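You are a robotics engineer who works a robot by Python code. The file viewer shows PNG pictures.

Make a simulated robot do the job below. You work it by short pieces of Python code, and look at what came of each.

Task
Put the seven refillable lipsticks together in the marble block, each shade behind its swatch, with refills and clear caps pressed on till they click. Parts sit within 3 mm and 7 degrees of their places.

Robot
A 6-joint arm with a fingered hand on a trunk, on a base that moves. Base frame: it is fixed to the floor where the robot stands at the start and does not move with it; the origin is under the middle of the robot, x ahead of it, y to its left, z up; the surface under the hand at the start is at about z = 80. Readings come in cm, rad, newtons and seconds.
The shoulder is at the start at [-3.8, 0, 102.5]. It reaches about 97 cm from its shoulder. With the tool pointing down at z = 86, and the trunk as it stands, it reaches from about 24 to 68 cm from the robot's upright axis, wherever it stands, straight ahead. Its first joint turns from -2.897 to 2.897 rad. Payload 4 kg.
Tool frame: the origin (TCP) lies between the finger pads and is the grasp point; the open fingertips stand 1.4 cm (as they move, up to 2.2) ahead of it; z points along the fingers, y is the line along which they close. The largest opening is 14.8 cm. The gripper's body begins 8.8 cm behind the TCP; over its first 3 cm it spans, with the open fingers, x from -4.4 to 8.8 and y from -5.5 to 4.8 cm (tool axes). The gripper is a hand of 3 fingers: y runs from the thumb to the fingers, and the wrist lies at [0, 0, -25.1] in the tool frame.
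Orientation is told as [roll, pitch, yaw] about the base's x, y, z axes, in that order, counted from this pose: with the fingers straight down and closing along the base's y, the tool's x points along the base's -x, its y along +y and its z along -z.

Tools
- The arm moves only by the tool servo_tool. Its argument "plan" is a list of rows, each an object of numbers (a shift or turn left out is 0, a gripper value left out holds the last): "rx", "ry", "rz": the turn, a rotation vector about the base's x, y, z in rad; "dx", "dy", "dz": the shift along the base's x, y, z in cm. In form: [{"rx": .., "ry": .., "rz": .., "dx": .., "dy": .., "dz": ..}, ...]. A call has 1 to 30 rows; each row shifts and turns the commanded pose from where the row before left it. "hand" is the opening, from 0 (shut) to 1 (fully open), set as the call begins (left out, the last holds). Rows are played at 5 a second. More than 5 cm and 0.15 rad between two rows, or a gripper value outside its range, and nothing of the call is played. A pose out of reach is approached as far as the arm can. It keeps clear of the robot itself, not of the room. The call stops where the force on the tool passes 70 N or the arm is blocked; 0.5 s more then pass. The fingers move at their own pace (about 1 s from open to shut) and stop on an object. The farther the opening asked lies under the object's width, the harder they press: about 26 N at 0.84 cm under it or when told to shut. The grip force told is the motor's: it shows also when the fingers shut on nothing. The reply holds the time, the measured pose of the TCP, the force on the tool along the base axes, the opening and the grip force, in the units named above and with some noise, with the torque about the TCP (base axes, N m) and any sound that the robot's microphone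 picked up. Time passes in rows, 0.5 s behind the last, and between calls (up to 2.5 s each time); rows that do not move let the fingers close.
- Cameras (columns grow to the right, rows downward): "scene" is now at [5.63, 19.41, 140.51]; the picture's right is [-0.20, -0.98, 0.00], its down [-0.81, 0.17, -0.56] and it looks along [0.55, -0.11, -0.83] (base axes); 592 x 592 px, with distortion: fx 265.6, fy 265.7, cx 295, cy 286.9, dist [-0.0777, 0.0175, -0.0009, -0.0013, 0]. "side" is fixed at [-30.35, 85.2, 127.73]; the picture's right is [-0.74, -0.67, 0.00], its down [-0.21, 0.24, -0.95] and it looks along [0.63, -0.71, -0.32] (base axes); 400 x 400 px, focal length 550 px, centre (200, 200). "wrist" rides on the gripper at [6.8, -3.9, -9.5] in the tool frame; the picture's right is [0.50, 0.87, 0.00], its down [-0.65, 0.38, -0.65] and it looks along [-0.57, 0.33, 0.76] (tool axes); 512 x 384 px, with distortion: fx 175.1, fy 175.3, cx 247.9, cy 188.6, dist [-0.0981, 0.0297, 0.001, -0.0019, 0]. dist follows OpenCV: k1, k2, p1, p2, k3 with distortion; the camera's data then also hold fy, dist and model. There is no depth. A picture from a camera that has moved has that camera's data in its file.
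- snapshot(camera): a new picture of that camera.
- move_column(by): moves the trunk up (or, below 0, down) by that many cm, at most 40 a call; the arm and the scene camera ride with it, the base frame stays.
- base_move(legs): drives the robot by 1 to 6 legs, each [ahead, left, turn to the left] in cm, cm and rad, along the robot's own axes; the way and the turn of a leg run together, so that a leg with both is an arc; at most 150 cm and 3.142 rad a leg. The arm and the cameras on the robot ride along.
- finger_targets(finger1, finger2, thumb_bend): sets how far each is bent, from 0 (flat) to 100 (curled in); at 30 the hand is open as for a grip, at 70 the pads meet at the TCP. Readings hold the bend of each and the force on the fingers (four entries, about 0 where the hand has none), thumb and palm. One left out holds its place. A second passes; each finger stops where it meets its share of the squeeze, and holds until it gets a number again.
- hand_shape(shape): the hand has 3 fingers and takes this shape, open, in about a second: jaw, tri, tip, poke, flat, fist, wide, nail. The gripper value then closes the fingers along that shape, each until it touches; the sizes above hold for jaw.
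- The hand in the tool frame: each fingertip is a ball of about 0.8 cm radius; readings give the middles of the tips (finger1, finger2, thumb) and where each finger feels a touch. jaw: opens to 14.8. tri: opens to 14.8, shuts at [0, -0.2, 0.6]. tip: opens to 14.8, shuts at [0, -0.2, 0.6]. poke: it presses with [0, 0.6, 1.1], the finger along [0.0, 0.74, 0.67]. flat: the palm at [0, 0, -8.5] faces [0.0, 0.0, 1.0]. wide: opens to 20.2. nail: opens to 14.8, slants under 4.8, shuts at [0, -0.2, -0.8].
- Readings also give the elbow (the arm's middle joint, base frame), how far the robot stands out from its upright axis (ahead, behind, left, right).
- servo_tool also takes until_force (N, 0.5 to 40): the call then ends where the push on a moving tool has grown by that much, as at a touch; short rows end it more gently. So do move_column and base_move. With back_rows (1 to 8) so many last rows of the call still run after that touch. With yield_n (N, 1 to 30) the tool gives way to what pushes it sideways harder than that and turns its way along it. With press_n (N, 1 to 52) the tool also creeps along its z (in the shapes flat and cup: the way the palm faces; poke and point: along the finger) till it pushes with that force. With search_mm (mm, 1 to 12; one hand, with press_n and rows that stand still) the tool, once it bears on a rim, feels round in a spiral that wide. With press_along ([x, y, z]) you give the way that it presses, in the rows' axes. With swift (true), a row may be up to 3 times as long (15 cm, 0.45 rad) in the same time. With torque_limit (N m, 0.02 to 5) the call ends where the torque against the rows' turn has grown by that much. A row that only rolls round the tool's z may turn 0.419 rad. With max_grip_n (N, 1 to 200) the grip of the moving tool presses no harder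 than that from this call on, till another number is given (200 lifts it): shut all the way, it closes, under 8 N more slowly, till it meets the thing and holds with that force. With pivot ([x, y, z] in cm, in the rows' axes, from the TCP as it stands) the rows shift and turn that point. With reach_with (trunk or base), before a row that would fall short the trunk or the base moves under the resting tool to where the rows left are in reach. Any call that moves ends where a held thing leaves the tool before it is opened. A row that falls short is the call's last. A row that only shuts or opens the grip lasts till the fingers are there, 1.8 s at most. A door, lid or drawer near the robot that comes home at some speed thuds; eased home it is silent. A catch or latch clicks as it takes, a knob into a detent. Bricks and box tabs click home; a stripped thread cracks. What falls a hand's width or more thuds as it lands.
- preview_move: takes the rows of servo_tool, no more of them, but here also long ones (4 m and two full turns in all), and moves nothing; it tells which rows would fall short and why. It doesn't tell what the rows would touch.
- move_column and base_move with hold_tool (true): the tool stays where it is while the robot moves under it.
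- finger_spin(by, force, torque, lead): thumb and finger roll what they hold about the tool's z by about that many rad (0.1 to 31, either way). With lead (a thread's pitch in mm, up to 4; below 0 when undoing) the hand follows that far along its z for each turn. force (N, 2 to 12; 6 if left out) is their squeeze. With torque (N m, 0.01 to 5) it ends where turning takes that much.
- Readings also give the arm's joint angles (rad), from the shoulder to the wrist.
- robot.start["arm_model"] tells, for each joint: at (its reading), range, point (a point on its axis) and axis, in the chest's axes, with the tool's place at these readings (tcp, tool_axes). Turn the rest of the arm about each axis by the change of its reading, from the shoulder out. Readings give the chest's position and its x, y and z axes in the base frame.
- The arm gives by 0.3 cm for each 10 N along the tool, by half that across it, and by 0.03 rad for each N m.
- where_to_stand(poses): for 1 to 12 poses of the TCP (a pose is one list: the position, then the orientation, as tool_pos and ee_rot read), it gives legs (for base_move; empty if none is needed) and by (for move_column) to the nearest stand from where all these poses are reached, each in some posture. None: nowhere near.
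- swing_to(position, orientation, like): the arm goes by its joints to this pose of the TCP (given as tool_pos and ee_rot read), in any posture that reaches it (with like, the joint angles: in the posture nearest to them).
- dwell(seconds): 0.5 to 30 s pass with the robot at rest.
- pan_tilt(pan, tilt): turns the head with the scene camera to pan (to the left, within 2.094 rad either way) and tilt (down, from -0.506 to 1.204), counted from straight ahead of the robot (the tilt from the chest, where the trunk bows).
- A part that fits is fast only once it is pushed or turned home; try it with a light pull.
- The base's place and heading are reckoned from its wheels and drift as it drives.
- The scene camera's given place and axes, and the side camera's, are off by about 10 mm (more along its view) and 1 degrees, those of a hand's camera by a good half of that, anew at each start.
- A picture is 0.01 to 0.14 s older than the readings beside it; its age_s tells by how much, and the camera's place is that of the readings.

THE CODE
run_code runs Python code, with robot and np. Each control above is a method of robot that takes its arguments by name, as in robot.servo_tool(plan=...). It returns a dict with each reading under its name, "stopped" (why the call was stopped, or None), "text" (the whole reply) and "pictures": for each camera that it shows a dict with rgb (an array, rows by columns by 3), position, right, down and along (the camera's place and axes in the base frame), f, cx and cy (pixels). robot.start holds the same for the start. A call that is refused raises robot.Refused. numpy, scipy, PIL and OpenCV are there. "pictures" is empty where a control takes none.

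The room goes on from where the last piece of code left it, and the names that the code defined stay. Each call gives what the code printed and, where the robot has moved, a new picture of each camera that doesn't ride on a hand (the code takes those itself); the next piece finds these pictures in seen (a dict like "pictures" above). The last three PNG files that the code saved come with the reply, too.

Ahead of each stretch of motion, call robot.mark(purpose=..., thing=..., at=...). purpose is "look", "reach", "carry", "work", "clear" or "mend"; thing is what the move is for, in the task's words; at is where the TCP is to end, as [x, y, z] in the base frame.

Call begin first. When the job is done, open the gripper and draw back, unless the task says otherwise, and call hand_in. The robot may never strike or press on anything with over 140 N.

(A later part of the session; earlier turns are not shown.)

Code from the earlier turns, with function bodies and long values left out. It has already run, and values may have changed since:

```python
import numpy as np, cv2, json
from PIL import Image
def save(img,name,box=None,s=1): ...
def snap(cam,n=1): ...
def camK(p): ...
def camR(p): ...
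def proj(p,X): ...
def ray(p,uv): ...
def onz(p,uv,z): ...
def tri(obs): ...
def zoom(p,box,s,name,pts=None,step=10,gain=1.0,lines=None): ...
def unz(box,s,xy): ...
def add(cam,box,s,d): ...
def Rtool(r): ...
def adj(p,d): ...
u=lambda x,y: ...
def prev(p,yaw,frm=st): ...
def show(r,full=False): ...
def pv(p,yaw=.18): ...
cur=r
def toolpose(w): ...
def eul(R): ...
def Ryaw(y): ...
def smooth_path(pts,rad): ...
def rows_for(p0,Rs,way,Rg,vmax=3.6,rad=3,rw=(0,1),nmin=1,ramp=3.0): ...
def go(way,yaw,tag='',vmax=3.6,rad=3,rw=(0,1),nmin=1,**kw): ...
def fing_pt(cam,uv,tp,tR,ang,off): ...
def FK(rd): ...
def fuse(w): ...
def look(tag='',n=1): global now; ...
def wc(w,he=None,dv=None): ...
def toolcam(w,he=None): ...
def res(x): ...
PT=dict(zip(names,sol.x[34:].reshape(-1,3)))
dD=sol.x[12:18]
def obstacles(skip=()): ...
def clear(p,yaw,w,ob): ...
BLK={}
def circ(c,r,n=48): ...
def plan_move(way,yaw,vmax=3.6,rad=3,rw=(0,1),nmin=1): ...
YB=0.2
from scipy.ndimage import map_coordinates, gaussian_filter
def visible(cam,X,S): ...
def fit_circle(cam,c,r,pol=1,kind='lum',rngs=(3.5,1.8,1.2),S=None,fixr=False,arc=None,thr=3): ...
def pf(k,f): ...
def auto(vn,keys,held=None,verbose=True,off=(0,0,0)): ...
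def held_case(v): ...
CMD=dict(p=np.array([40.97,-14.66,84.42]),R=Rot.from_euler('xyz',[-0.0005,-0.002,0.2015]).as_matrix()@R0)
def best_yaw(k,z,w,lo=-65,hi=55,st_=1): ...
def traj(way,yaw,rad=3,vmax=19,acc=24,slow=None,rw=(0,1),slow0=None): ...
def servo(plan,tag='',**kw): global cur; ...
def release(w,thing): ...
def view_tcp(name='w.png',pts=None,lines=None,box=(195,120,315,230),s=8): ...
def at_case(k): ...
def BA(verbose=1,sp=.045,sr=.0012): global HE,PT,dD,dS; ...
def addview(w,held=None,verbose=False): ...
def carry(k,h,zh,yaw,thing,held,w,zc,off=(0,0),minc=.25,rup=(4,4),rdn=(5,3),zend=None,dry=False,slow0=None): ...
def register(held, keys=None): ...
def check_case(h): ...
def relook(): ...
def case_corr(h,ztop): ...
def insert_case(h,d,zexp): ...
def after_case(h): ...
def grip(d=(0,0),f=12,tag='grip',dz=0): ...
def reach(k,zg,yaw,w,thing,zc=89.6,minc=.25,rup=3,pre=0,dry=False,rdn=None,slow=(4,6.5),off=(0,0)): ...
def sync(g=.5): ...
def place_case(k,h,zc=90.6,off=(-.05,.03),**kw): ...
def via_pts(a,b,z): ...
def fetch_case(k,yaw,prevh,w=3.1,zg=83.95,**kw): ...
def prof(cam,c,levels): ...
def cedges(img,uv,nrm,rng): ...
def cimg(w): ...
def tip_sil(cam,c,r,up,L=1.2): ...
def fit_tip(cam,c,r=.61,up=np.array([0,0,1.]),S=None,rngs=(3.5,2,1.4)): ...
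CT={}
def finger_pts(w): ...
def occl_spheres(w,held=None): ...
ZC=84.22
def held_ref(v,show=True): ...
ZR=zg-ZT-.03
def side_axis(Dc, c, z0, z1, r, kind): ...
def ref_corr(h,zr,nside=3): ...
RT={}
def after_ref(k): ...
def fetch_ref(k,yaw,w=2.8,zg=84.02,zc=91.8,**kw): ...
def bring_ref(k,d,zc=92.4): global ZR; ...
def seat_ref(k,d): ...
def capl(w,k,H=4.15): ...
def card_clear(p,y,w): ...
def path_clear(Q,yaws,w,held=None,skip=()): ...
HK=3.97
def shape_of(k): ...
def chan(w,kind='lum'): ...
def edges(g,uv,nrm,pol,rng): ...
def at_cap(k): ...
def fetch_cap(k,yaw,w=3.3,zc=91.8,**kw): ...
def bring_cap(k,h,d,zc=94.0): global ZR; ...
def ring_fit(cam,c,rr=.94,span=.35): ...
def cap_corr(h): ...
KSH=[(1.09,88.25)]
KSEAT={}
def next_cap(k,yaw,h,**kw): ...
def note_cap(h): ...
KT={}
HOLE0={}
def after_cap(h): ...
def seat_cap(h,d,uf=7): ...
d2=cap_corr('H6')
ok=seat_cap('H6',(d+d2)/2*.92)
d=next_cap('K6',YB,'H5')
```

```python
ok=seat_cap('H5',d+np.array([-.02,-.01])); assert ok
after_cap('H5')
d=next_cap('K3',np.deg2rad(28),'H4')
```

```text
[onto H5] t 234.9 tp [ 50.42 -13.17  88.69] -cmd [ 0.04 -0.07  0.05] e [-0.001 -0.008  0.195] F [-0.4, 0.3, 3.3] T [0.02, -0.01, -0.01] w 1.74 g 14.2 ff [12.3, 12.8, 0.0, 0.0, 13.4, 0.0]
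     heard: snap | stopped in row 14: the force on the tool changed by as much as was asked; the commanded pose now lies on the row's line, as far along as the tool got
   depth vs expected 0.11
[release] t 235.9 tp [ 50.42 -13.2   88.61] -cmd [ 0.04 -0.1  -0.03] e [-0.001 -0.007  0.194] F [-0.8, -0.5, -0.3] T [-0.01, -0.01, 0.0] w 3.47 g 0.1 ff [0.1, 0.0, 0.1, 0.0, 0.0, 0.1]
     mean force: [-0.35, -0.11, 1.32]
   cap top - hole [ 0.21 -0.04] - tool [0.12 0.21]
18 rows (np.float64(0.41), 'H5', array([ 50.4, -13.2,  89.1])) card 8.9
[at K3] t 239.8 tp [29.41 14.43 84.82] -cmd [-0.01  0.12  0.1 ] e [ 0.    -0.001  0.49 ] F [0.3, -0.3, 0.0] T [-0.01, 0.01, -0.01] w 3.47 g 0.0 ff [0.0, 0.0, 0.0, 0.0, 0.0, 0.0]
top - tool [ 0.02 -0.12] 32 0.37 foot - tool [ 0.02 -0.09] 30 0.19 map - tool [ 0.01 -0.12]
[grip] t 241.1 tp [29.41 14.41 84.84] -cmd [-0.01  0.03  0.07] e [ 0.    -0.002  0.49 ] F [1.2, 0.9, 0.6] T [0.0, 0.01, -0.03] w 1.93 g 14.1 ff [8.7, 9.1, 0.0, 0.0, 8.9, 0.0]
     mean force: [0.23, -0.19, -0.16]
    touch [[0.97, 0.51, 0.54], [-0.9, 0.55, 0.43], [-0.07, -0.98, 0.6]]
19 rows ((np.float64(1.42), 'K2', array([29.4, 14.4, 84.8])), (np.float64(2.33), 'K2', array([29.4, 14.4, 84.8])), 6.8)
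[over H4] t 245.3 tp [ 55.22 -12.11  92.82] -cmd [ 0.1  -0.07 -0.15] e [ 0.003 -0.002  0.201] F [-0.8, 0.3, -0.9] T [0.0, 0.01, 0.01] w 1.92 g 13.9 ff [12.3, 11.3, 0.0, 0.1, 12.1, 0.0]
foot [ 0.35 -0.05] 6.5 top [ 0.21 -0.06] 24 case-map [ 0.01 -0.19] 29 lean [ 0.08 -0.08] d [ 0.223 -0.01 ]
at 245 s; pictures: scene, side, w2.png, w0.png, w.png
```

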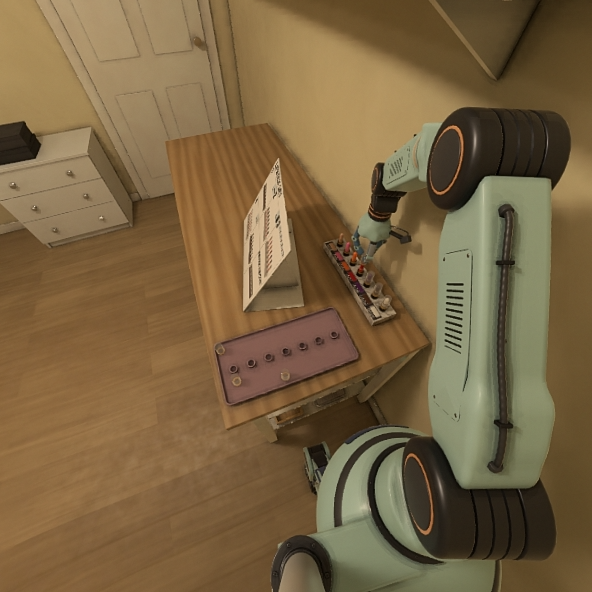

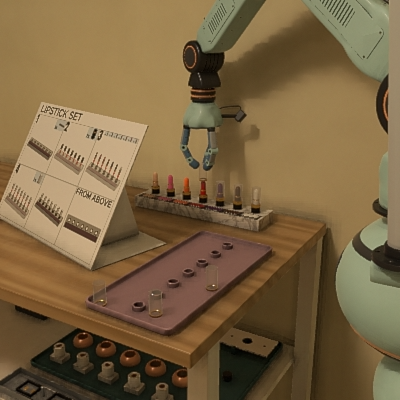

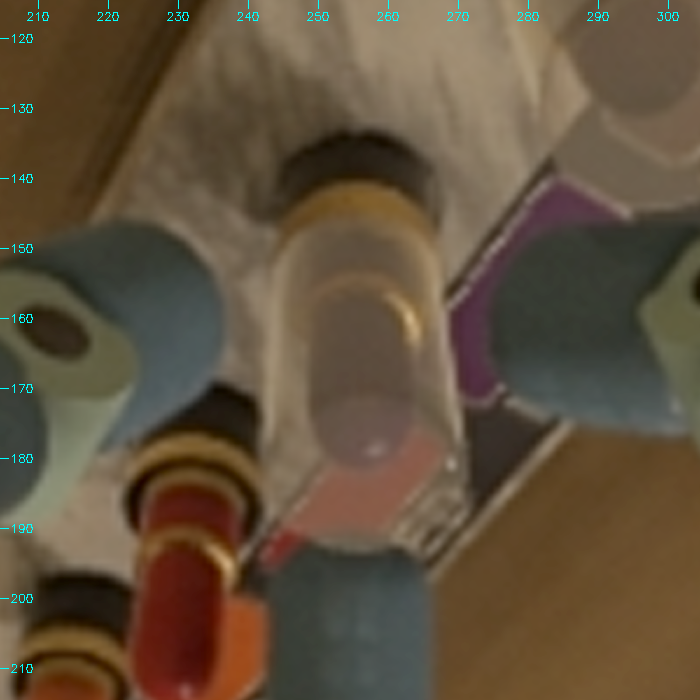

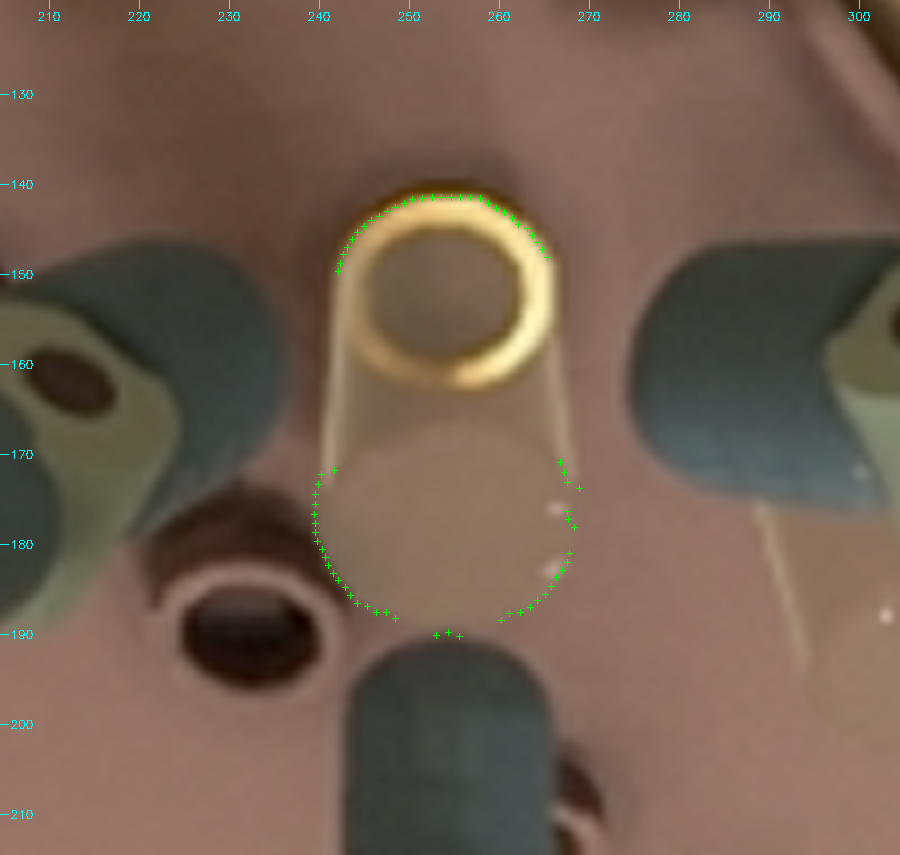

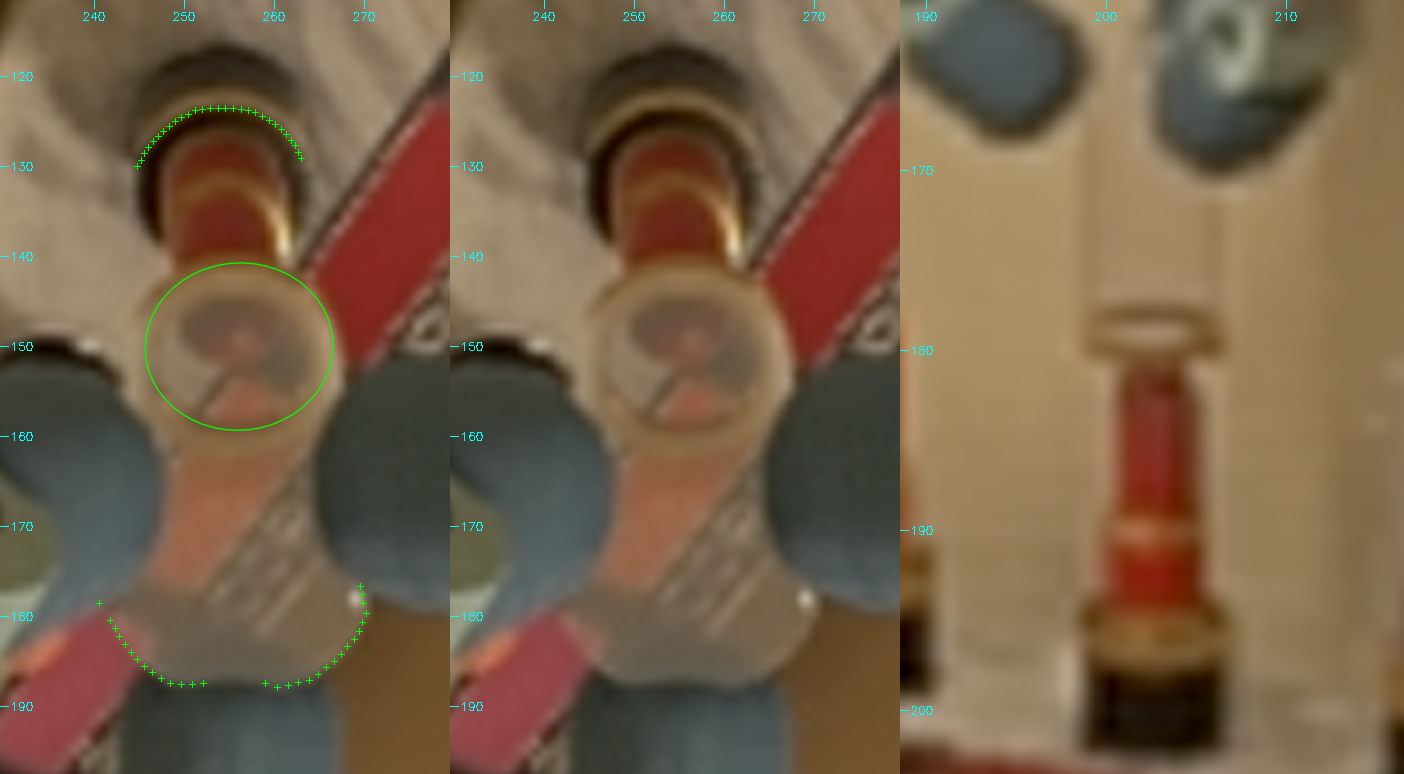

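```python
def side_ring(Dc,B,e2):
    g=gaussian_filter(Dc['f32']@[.2,.4,.4],.4); th=np.linspace(0,2*np.pi,40,endpoint=False); U=np.c_[np.cos(th),np.sin(th),0*th]; best=None
    A=np.arange(-.4,.41,.02); Z=np.arange(-.4,.41,.04); M=np.zeros((len(A),len(Z)))
    for i,a in enumerate(A):
        for j,z in enumerate(Z):
            uv=proj(Dc,B+[a*e2[0],a*e2[1],z]+.93*U); M[i,j]=map_coordinates(g,[uv[:,1],uv[:,0]],order=1)[np.abs(U[:,:2]@e2)>.35].mean()
    i,j=np.unravel_index(M.argmin(),M.shape); return A[i],Z[j]
def cap_corr(h):
    w=wc(now); tc=toolcam(now); c0=np.array([*CT[h][:2]-[.02,.1],ZC])
    top=fit_circle(tc,[0,0,ZR-HK],1.08,0,'col',rngs=(4,2,1.3),fixr=True,thr=2,arc=(85,180))
    ft,q=ring_fit(tc,[0,0,ZR-.08],span=.5)
    c=fit_circle(w,c0,1.04,1,'lum',arc=(0,72),fixr=True,rngs=(2.5,1.5,1.2),thr=3)
    lean=np.clip(RT[h][:2]-c0[:2],-.1,.1)
    B=now['tp']+now['tR']@ft; tgt=c['c'][:2]+.4*lean; dw=tgt-B[:2]
    Dc=adj(snap('side',3),dD); oc,rc,e2=side_axis(Dc,[*tgt,0],ZC-1.2,ZC-.15,1.02,0); ob,rb,_=side_axis(Dc,[*tgt,0],86.0,87.2,.6,0); orr,oz=side_ring(Dc,B,e2)
    ex=np.nanmean([oc,ob])-orr; ex=ex if abs(ex)<.3 else 0
    print('foot',ft[:2].round(2),round(q,1),'top',top['c'][:2].round(2),'case-map',(c['c']-c0)[:2].round(2),c['n'],'d wrist',dw.round(3),'side case/stick/ring',round(oc,2),round(ob,2),round(orr,2),'dz',round(oz,2),'extra',round(ex,2))
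    a=zoom(now,(230,112,280,198),9,None,gain=1.3,pts=list(top['e'])+list(c['e']),lines=[proj(tc,circ(ft,.94))]); b=zoom(now,(230,112,280,198),9,None,gain=1.3)
    u0=proj(Dc,[*tgt,88])[0].round().astype(int); s_=zoom(Dc,(u0[0]-14,u0[1]-19,u0[0]+14,u0[1]+24),18,None,gain=1.3)
    Image.fromarray(np.hstack([a,b,s_])).save('w.png'); d=dw+.6*ex*e2; print('corr',d.round(2)); return d
look('over H4*'); d=cap_corr('H4')
```

```text
foot [ 0.33 -0.07] 6.3 top [ 0.21 -0.07] case-map [ 0.01 -0.19] 29 d wrist [0.193 0.011] side case/stick/ring -0.0 0.05 -0.2 dz -0.28 extra 0.22
corr [ 0.09 -0.08]
at 245 s; pictures: w.png
```

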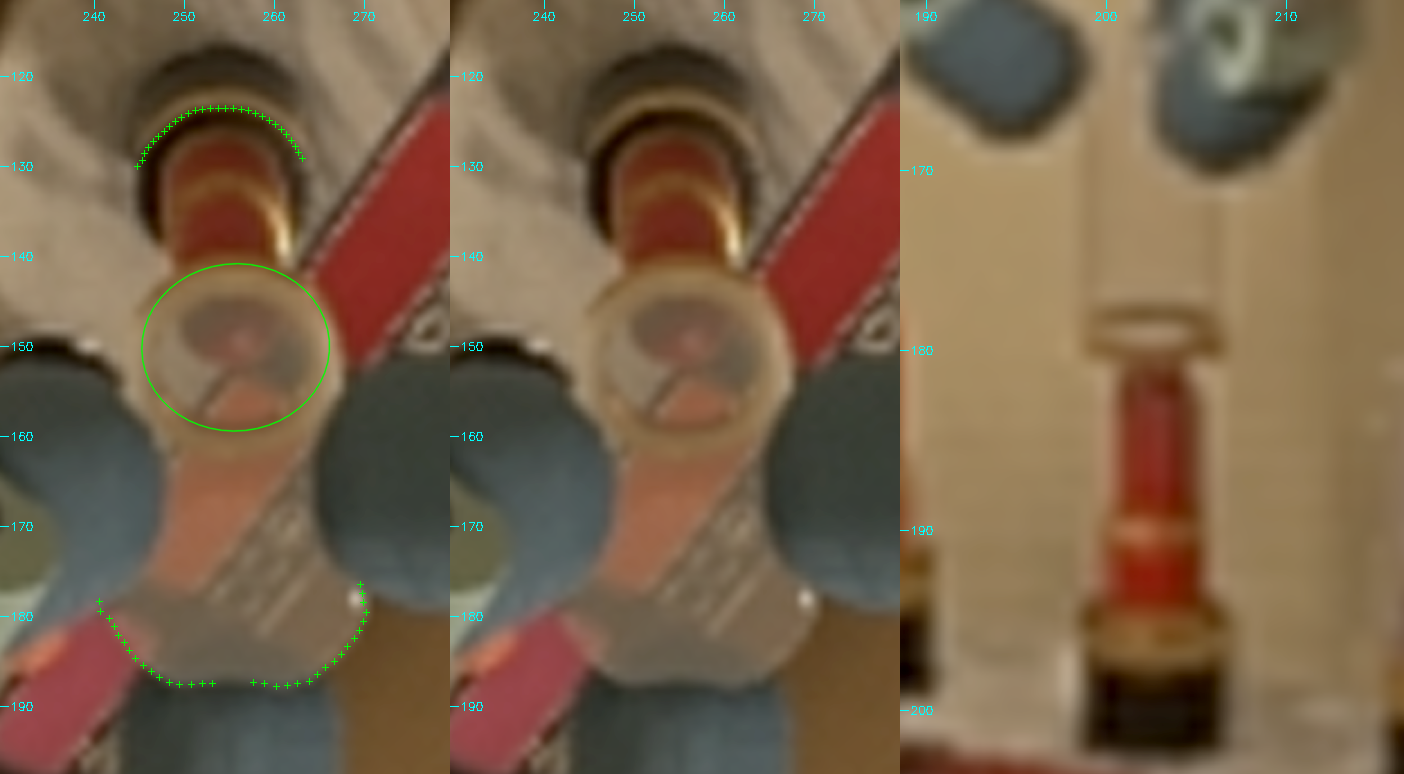

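```python
ok=seat_cap('H4',np.array([.1,-.09])); print(ok)
view_tcp('w.png',box=(220,120,290,200),s=11)
D3=adj(snap('side',4),dD); zoom(D3,(175,165,265,220),12,'d.png',gain=1.3)
```

```text
[onto H4] t 248.6 tp [ 55.2  -12.07  88.96] -cmd [-0.06  0.09  0.04] e [ 0.002 -0.004  0.199] F [0.2, 0.7, 2.7] T [-0.01, -0.01, 0.0] w 1.94 g 14.0 ff [12.3, 11.4, 0.0, 0.1, 12.5, 0.0]
     heard: snap | stopped in row 14: the force on the tool changed by as much as was asked; the commanded pose now lies on the row's line, as far along as the tool got
   depth vs expected 0.32
False
at 249 s; pictures: scene, side, w.png, d.png
```

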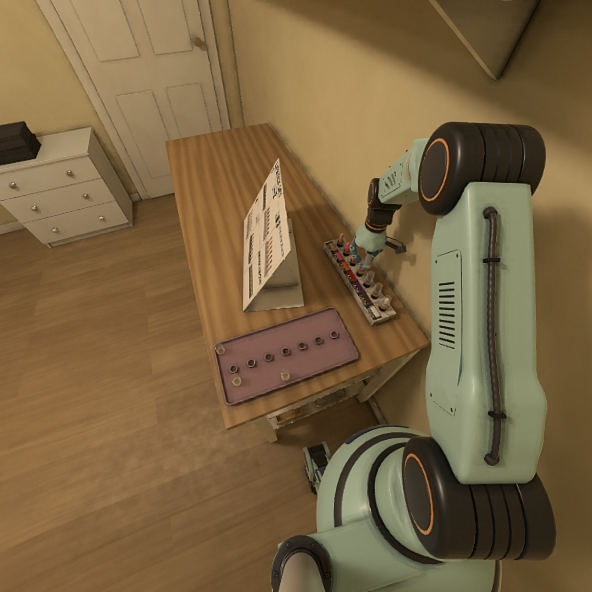

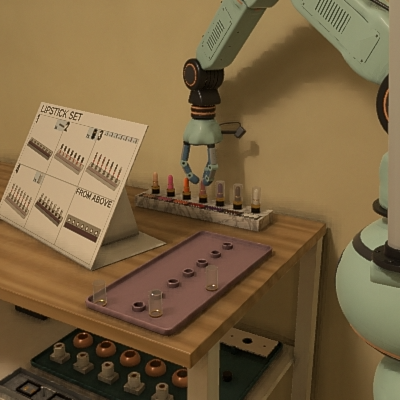

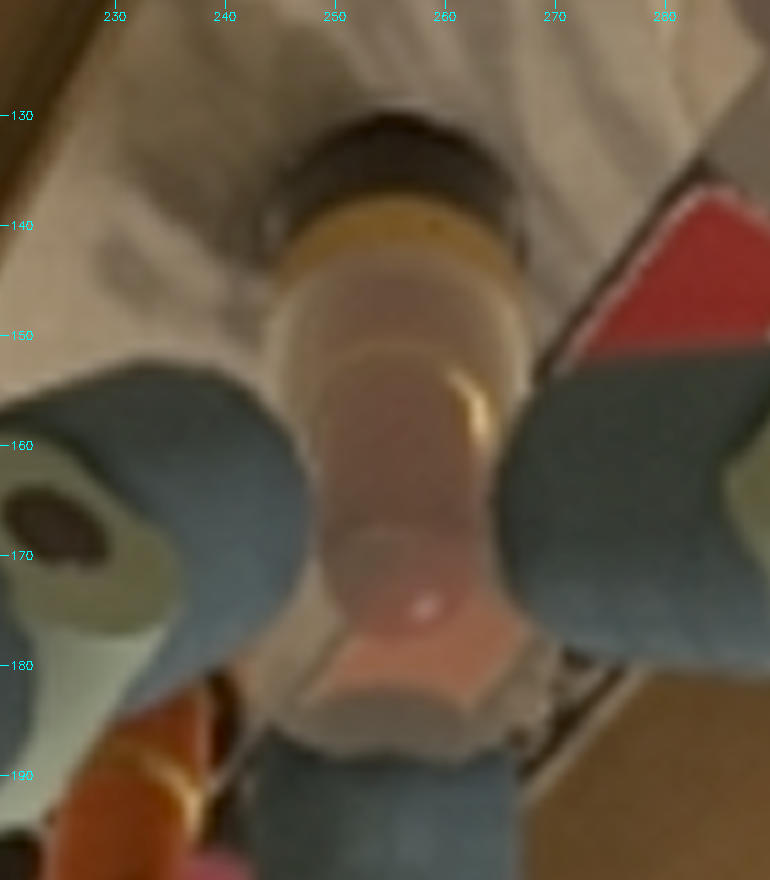

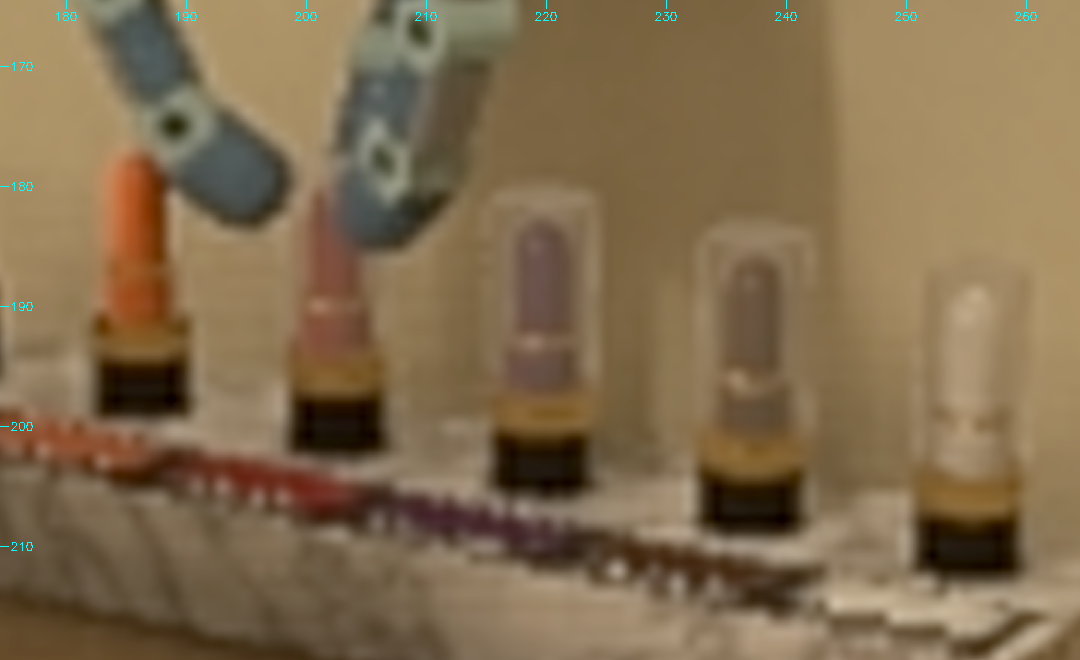

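```python
after_cap('H4')
ZK=84.6
d=next_cap('K2',YB,'H3')
```

```text
[release] t 249.6 tp [ 55.29 -12.09  88.91] -cmd [ 0.03  0.07 -0.01] e [ 0.002 -0.004  0.2  ] F [-0.2, -0.5, -0.5] T [-0.01, 0.02, 0.03] w 3.49 g 0.1 ff [0.0, 0.0, 0.0, 0.0, 0.1, 0.0]
     mean force: [-0.46, -0.01, 1.41]
   cap top - hole [0.19 0.13] - tool [-0.04  0.19]
20 rows (np.float64(0.41), 'H4', array([ 55.3, -12.1,  89.1])) card 7.0
[at K2] t 254.0 tp [26.38 17.79 84.49] -cmd [-0.24 -0.09 -0.11] e [-0.002  0.002  0.197] F [0.1, -0.8, 0.6] T [-0.03, -0.01, 0.01] w 3.46 g 0.0 ff [0.1, 0.1, 0.0, 0.0, 0.1, 0.0]
top - tool [0.18 0.01] 41 0.27 foot - tool [0.21 0.05] 30 0.09 map - tool [0.24 0.09]
[grip] t 255.0 tp [26.6  17.83 84.59] -cmd [-0.07 -0.03  0.04] e [-0.001  0.002  0.199] F [-0.5, 0.2, -0.3] T [-0.02, 0.0, 0.02] w 1.7 g 13.7 ff [5.6, 5.6, 0.1, 0.1, 5.6, 0.0]
     mean force: [-0.06, 0.13, 0.37]
    touch [[0.89, 0.63, 0.52], [-1.02, 0.46, 0.51], [0.12, -0.97, 0.59]]
21 rows ((np.float64(3.22), 'H4', array([ 59.9, -11.1,  92.7])), (np.float64(1.97), 'H4', array([57.3, -9.5, 94. ])), 7.3)
[over H3] t 259.6 tp [ 59.96 -11.14  92.77] -cmd [ 0.09 -0.01  0.04] e [-0.001  0.003  0.2  ] F [-0.1, -0.3, -1.0] T [0.0, 0.0, 0.01] w 1.8 g 14.3 ff [12.1, 12.4, 0.0, 0.0, 12.3, 0.0]
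foot [0.23 0.05] 5.2 top [-0.06  0.1 ] case-map [ 0.01 -0.  ] 29 d wrist [0.154 0.002] side case/stick/ring 0.14 0.14 -0.12 dz -0.08 extra 0.26
corr [ 0.04 -0.11]
at 260 s; pictures: scene, side, w2.png, w0.png, w.png
```

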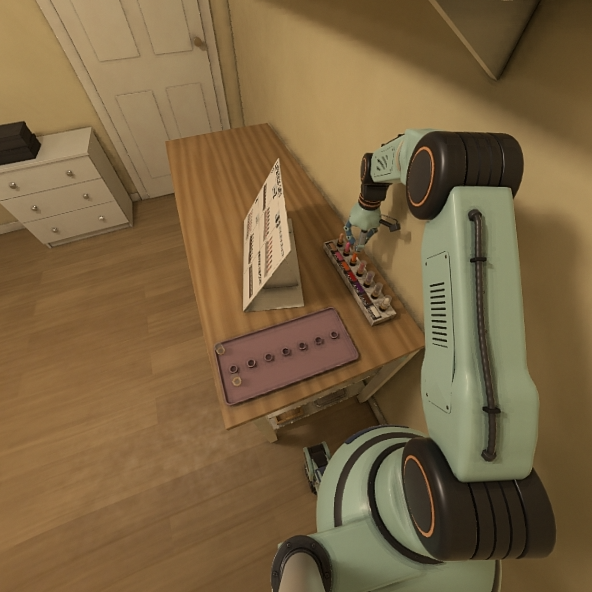

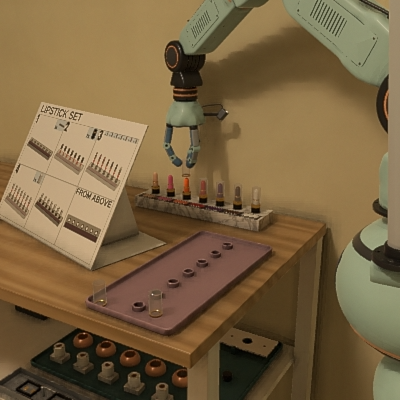

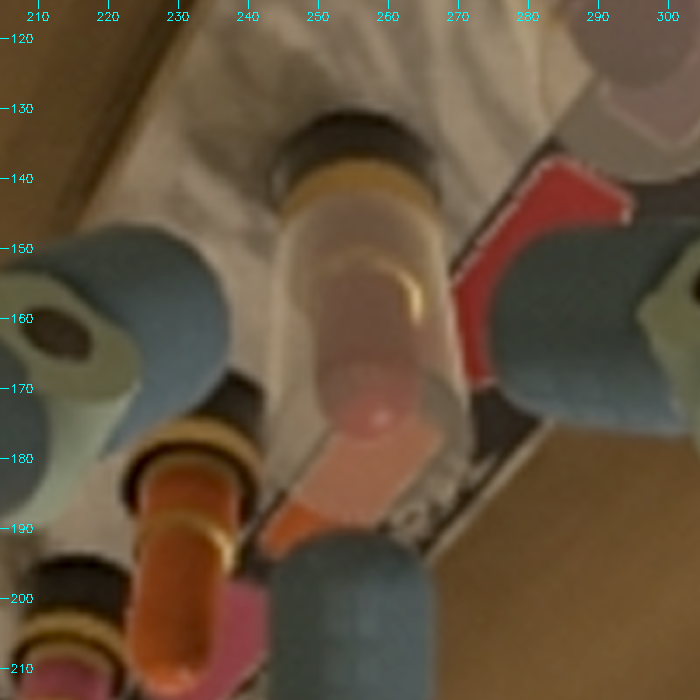

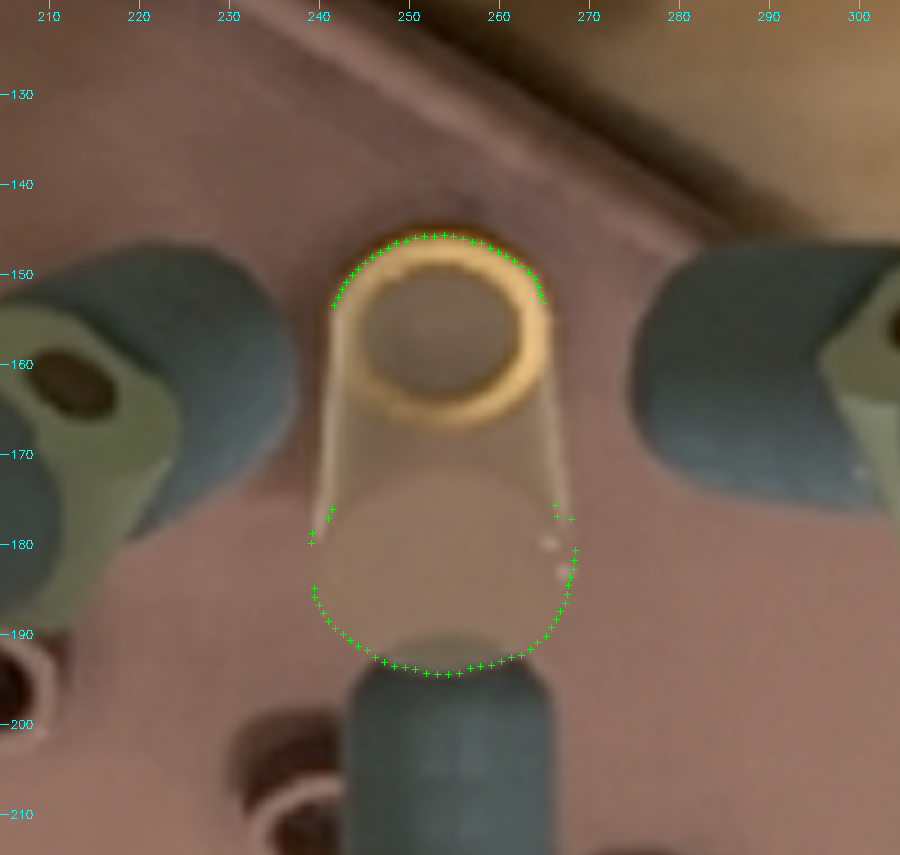

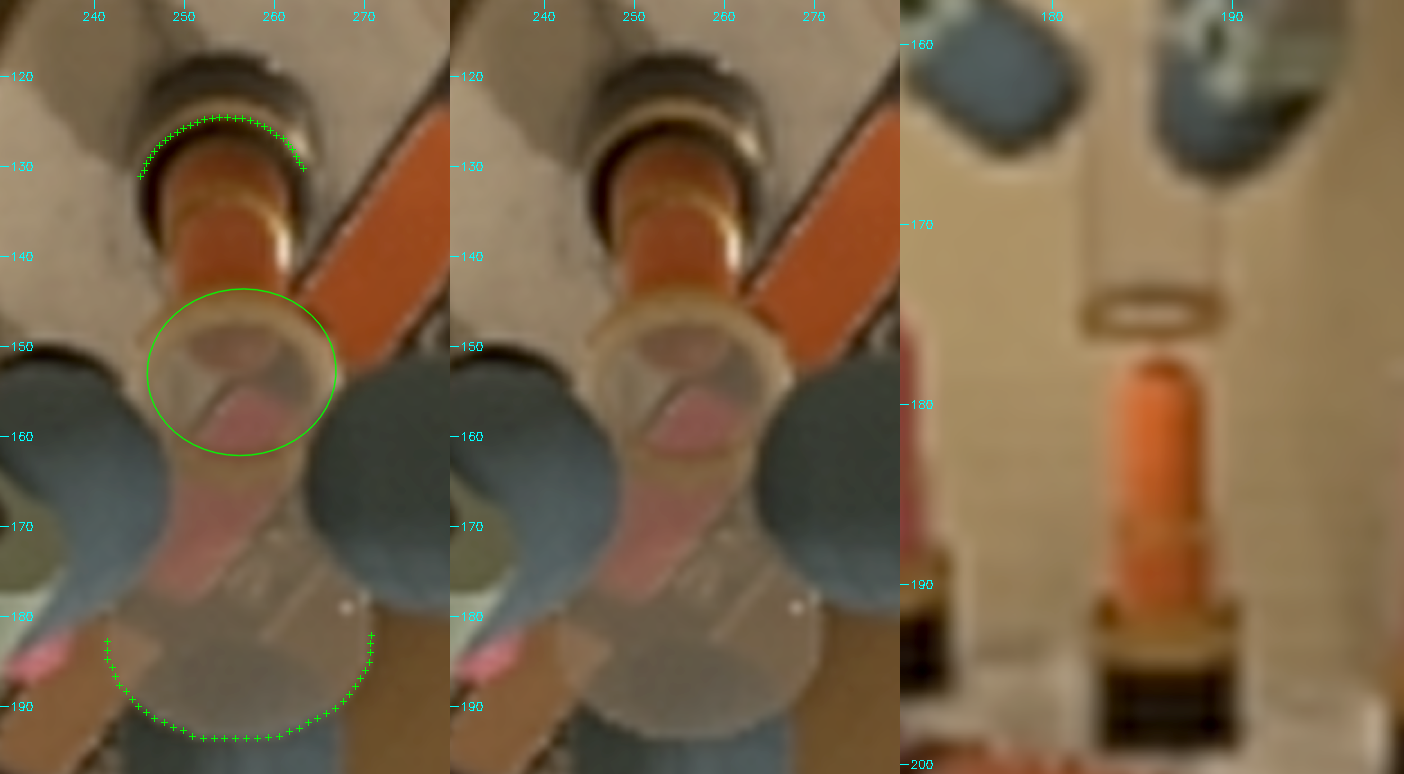

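```python
ok=seat_cap('H3',np.array([-.02,-.12])); assert ok
after_cap('H3')
d=next_cap('K1',YB,'H2')
```

```text
[onto H3] t 263.1 tp [ 59.99 -11.35  88.51] -cmd [ 0.11 -0.09  0.04] e [-0.002  0.001  0.198] F [-0.7, 0.3, 2.8] T [-0.01, 0.02, 0.0] w 1.86 g 13.6 ff [13.6, 14.3, 0.0, 0.0, 13.2, 0.1]
     heard: snap | stopped in row 15: the force on the tool changed by as much as was asked; the commanded pose now lies on the row's line, as far along as the tool got
   depth vs expected 0.1
[release] t 264.2 tp [ 60.   -11.33  88.47] -cmd [ 0.12 -0.07  0.01] e [-0.001  0.001  0.198] F [0.0, 0.3, -0.1] T [-0.01, 0.02, -0.04] w 3.26 g 0.1 ff [0.1, 0.0, 0.0, 0.0, 0.1, 0.0]
     mean force: [-0.57, -0.03, 1.41]
   cap top - hole [0.2 0.1] - tool [-0.01  0.28]
24 rows (np.float64(0.41), 'H3', array([ 59.9, -11.3,  89.3])) card 7.0
[at K1] t 269.4 tp [27.6  30.87 84.44] -cmd [ 0.03  0.   -0.16] e [-0.001  0.002  0.199] F [-0.3, 0.0, -0.1] T [0.01, 0.0, 0.01] w 3.26 g 0.0 ff [0.0, 0.1, 0.0, 0.0, 0.0, 0.0]
top - tool [-0.02 -0.04] 42 0.21 foot - tool [ 0.02 -0.01] 30 0.17 map - tool [-0.03 -0.  ]
[grip] t 270.7 tp [27.61 30.88 84.49] -cmd [ 0.03  0.02 -0.04] e [-0.001  0.002  0.199] F [-0.2, 0.2, -0.4] T [-0.01, 0.01, -0.06] w 1.83 g 14.0 ff [12.1, 12.0, 0.1, 0.0, 12.1, 0.0]
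     mean force: [-0.04, -0.09, 0.19]
    touch [[1.06, 0.48, 0.58], [-0.83, 0.66, 0.43], [-0.08, -0.96, 0.52]]
25 rows ((np.float64(3.21), 'H3', array([ 64.6, -10.2,  92.7])), (np.float64(1.86), 'H3', array([61.1, -8.5, 94. ])), 6.3)
[over H2] t 276.0 tp [ 64.47 -10.23  92.77] -cmd [-0.12  0.01  0.1 ] e [-0.001  0.003  0.198] F [-0.3, -0.1, 0.0] T [-0.01, -0.02, 0.0] w 1.82 g 14.1 ff [11.8, 12.3, 0.1, 0.1, 12.1, 0.0]
foot [0.13 0.03] 6.4 top [-0.04  0.12] case-map [-0.02 -0.08] 29 d wrist [ 0.233 -0.08 ] side case/stick/ring 0.06 0.03 -0.06 dz -0.0 extra 0.11
corr [ 0.19 -0.12]
at 276 s; pictures: scene, side, w2.png, w0.png, w.png
```

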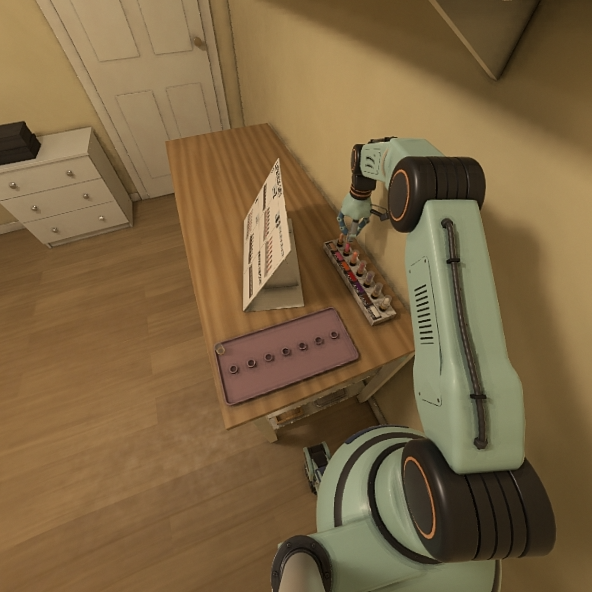

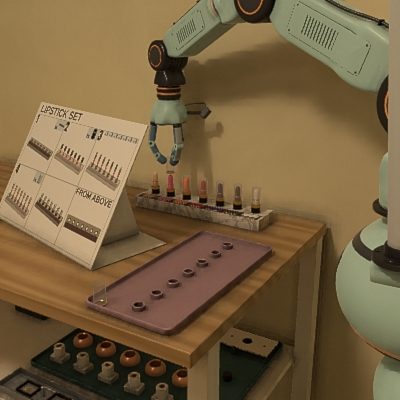

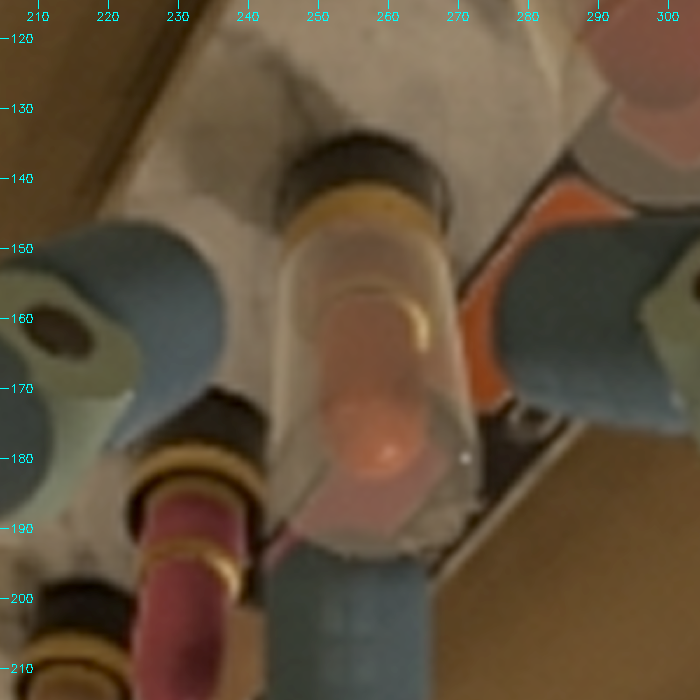

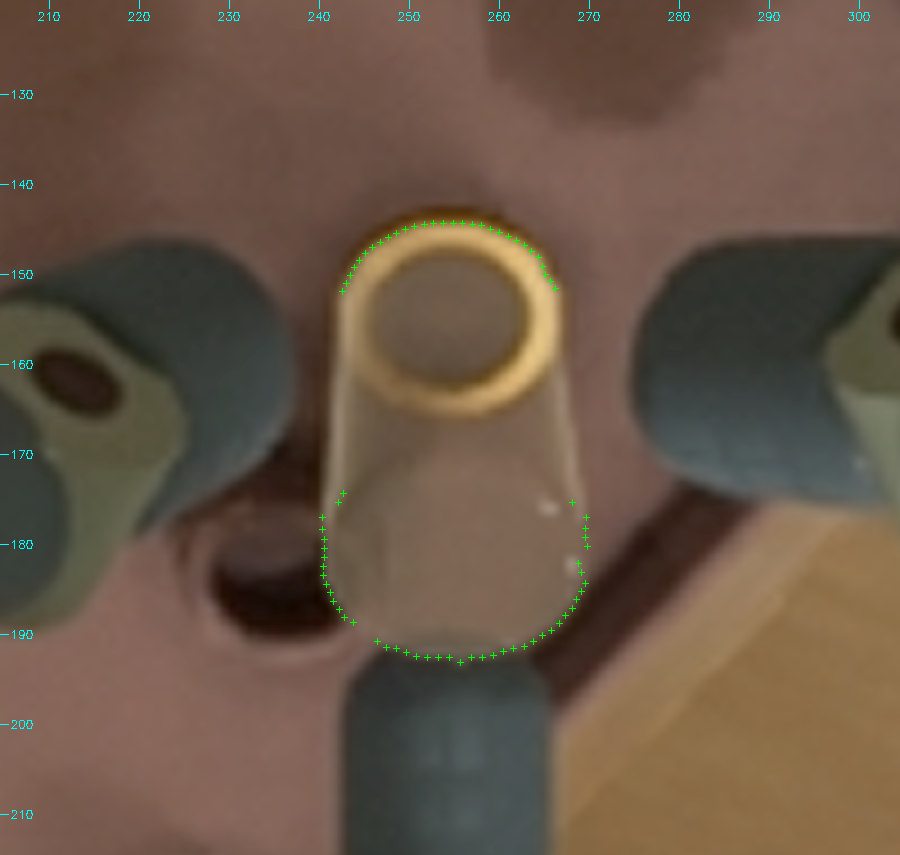

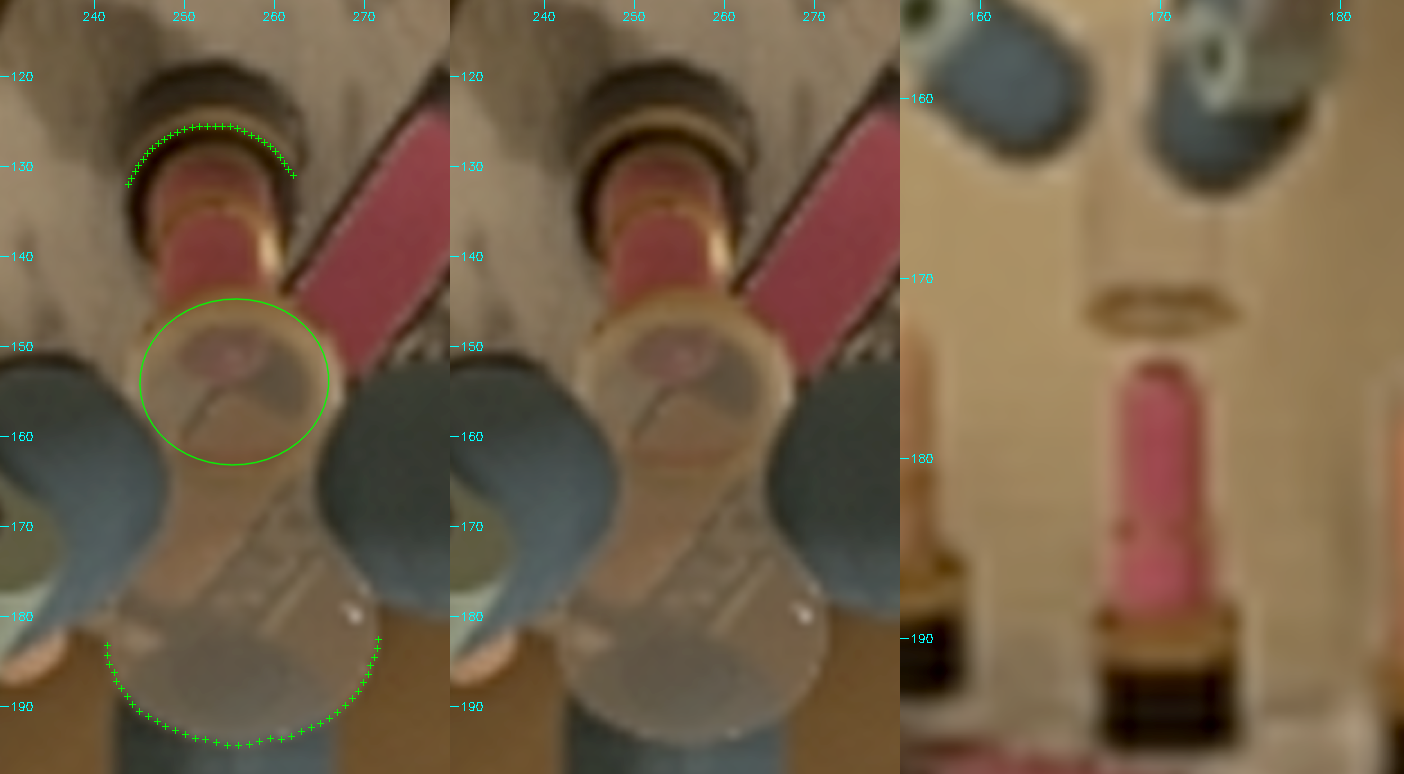

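```python
ok=seat_cap('H2',np.array([.16,-.13])); assert ok
after_cap('H2')
d=next_cap('K7',YB,'H1')
print(cur['joint angles'])
```

```text
[onto H2] t 279.7 tp [ 64.66 -10.29  88.35] -cmd [-0.04  0.07  0.04] e [-0.002  0.003  0.199] F [-0.9, -1.0, 2.9] T [0.02, 0.01, 0.0] w 1.84 g 13.6 ff [13.3, 13.0, 0.1, 0.1, 13.2, 0.0]
     heard: snap | stopped in row 16: the force on the tool changed by as much as was asked; the commanded pose now lies on the row's line, as far along as the tool got
   depth vs expected 0.0
[release] t 280.7 tp [ 64.67 -10.27  88.28] -cmd [-0.03  0.09 -0.02] e [-0.001  0.003  0.199] F [-0.5, -0.1, -0.5] T [0.0, -0.01, 0.06] w 3.41 g 0.1 ff [0.0, 0.0, 0.0, 0.0, 0.0, 0.0]
     mean force: [-0.11, -0.25, 1.48]
   cap top - hole [0.15 0.07] - tool [-0.01  0.11]
25 rows (np.float64(0.41), 'H2', array([ 64.7, -10.3,  89.1])) card 5.2
[at K7] t 286.1 tp [37.04 34.76 84.55] -cmd [ 0.01 -0.04 -0.05] e [ 0.    -0.001  0.199] F [-0.4, -0.7, 0.4] T [0.0, 0.0, -0.01] w 3.48 g 0.1 ff [0.1, 0.0, 0.0, 0.0, 0.0, 0.0]
top - tool [0.   0.02] 30 0.49 foot - tool [ 0.06 -0.  ] 30 0.21 map - tool [-0.01  0.04]
[grip] t 287.3 tp [37.01 34.74 84.49] -cmd [-0.03 -0.05 -0.09] e [-0.    -0.     0.199] F [0.6, 0.1, -0.5] T [-0.01, -0.03, 0.0] w 1.94 g 9.8 ff [7.9, 8.1, 0.1, 0.0, 8.1, 0.0]
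     mean force: [0.07, 0.23, 0.14]
    touch [[1.02, 0.54, 0.56], [-0.88, 0.53, 0.47], [0.03, -0.96, 0.54]]
26 rows ((np.float64(3.2), 'H2', array([69.3, -9.3, 92.7])), (np.float64(1.7), 'H2', array([66. , -7.9, 94. ])), 4.8)
[over H1] t 292.8 tp [69.21 -9.41 92.7 ] -cmd [-0.04 -0.12 -0.  ] e [0.001 0.    0.198] F [0.1, -0.5, 1.5] T [-0.03, 0.0, -0.01] w 1.94 g 10.0 ff [8.0, 8.1, 0.1, 0.0, 7.5, 0.0]
foot [0.3  0.05] 4.6 top [0.05 0.07] case-map [-0.04 -0.03] 29 d wrist [0.313 0.09 ] side case/stick/ring 0.16 0.15 -0.08 dz -0.08 extra 0.24
corr [ 0.22 -0.01]
[0.157, 1.134, 0.0, 0.604, 0.017, 1.299, -1.909]
at 293 s; pictures: scene, side, w2.png, w0.png, w.png
```

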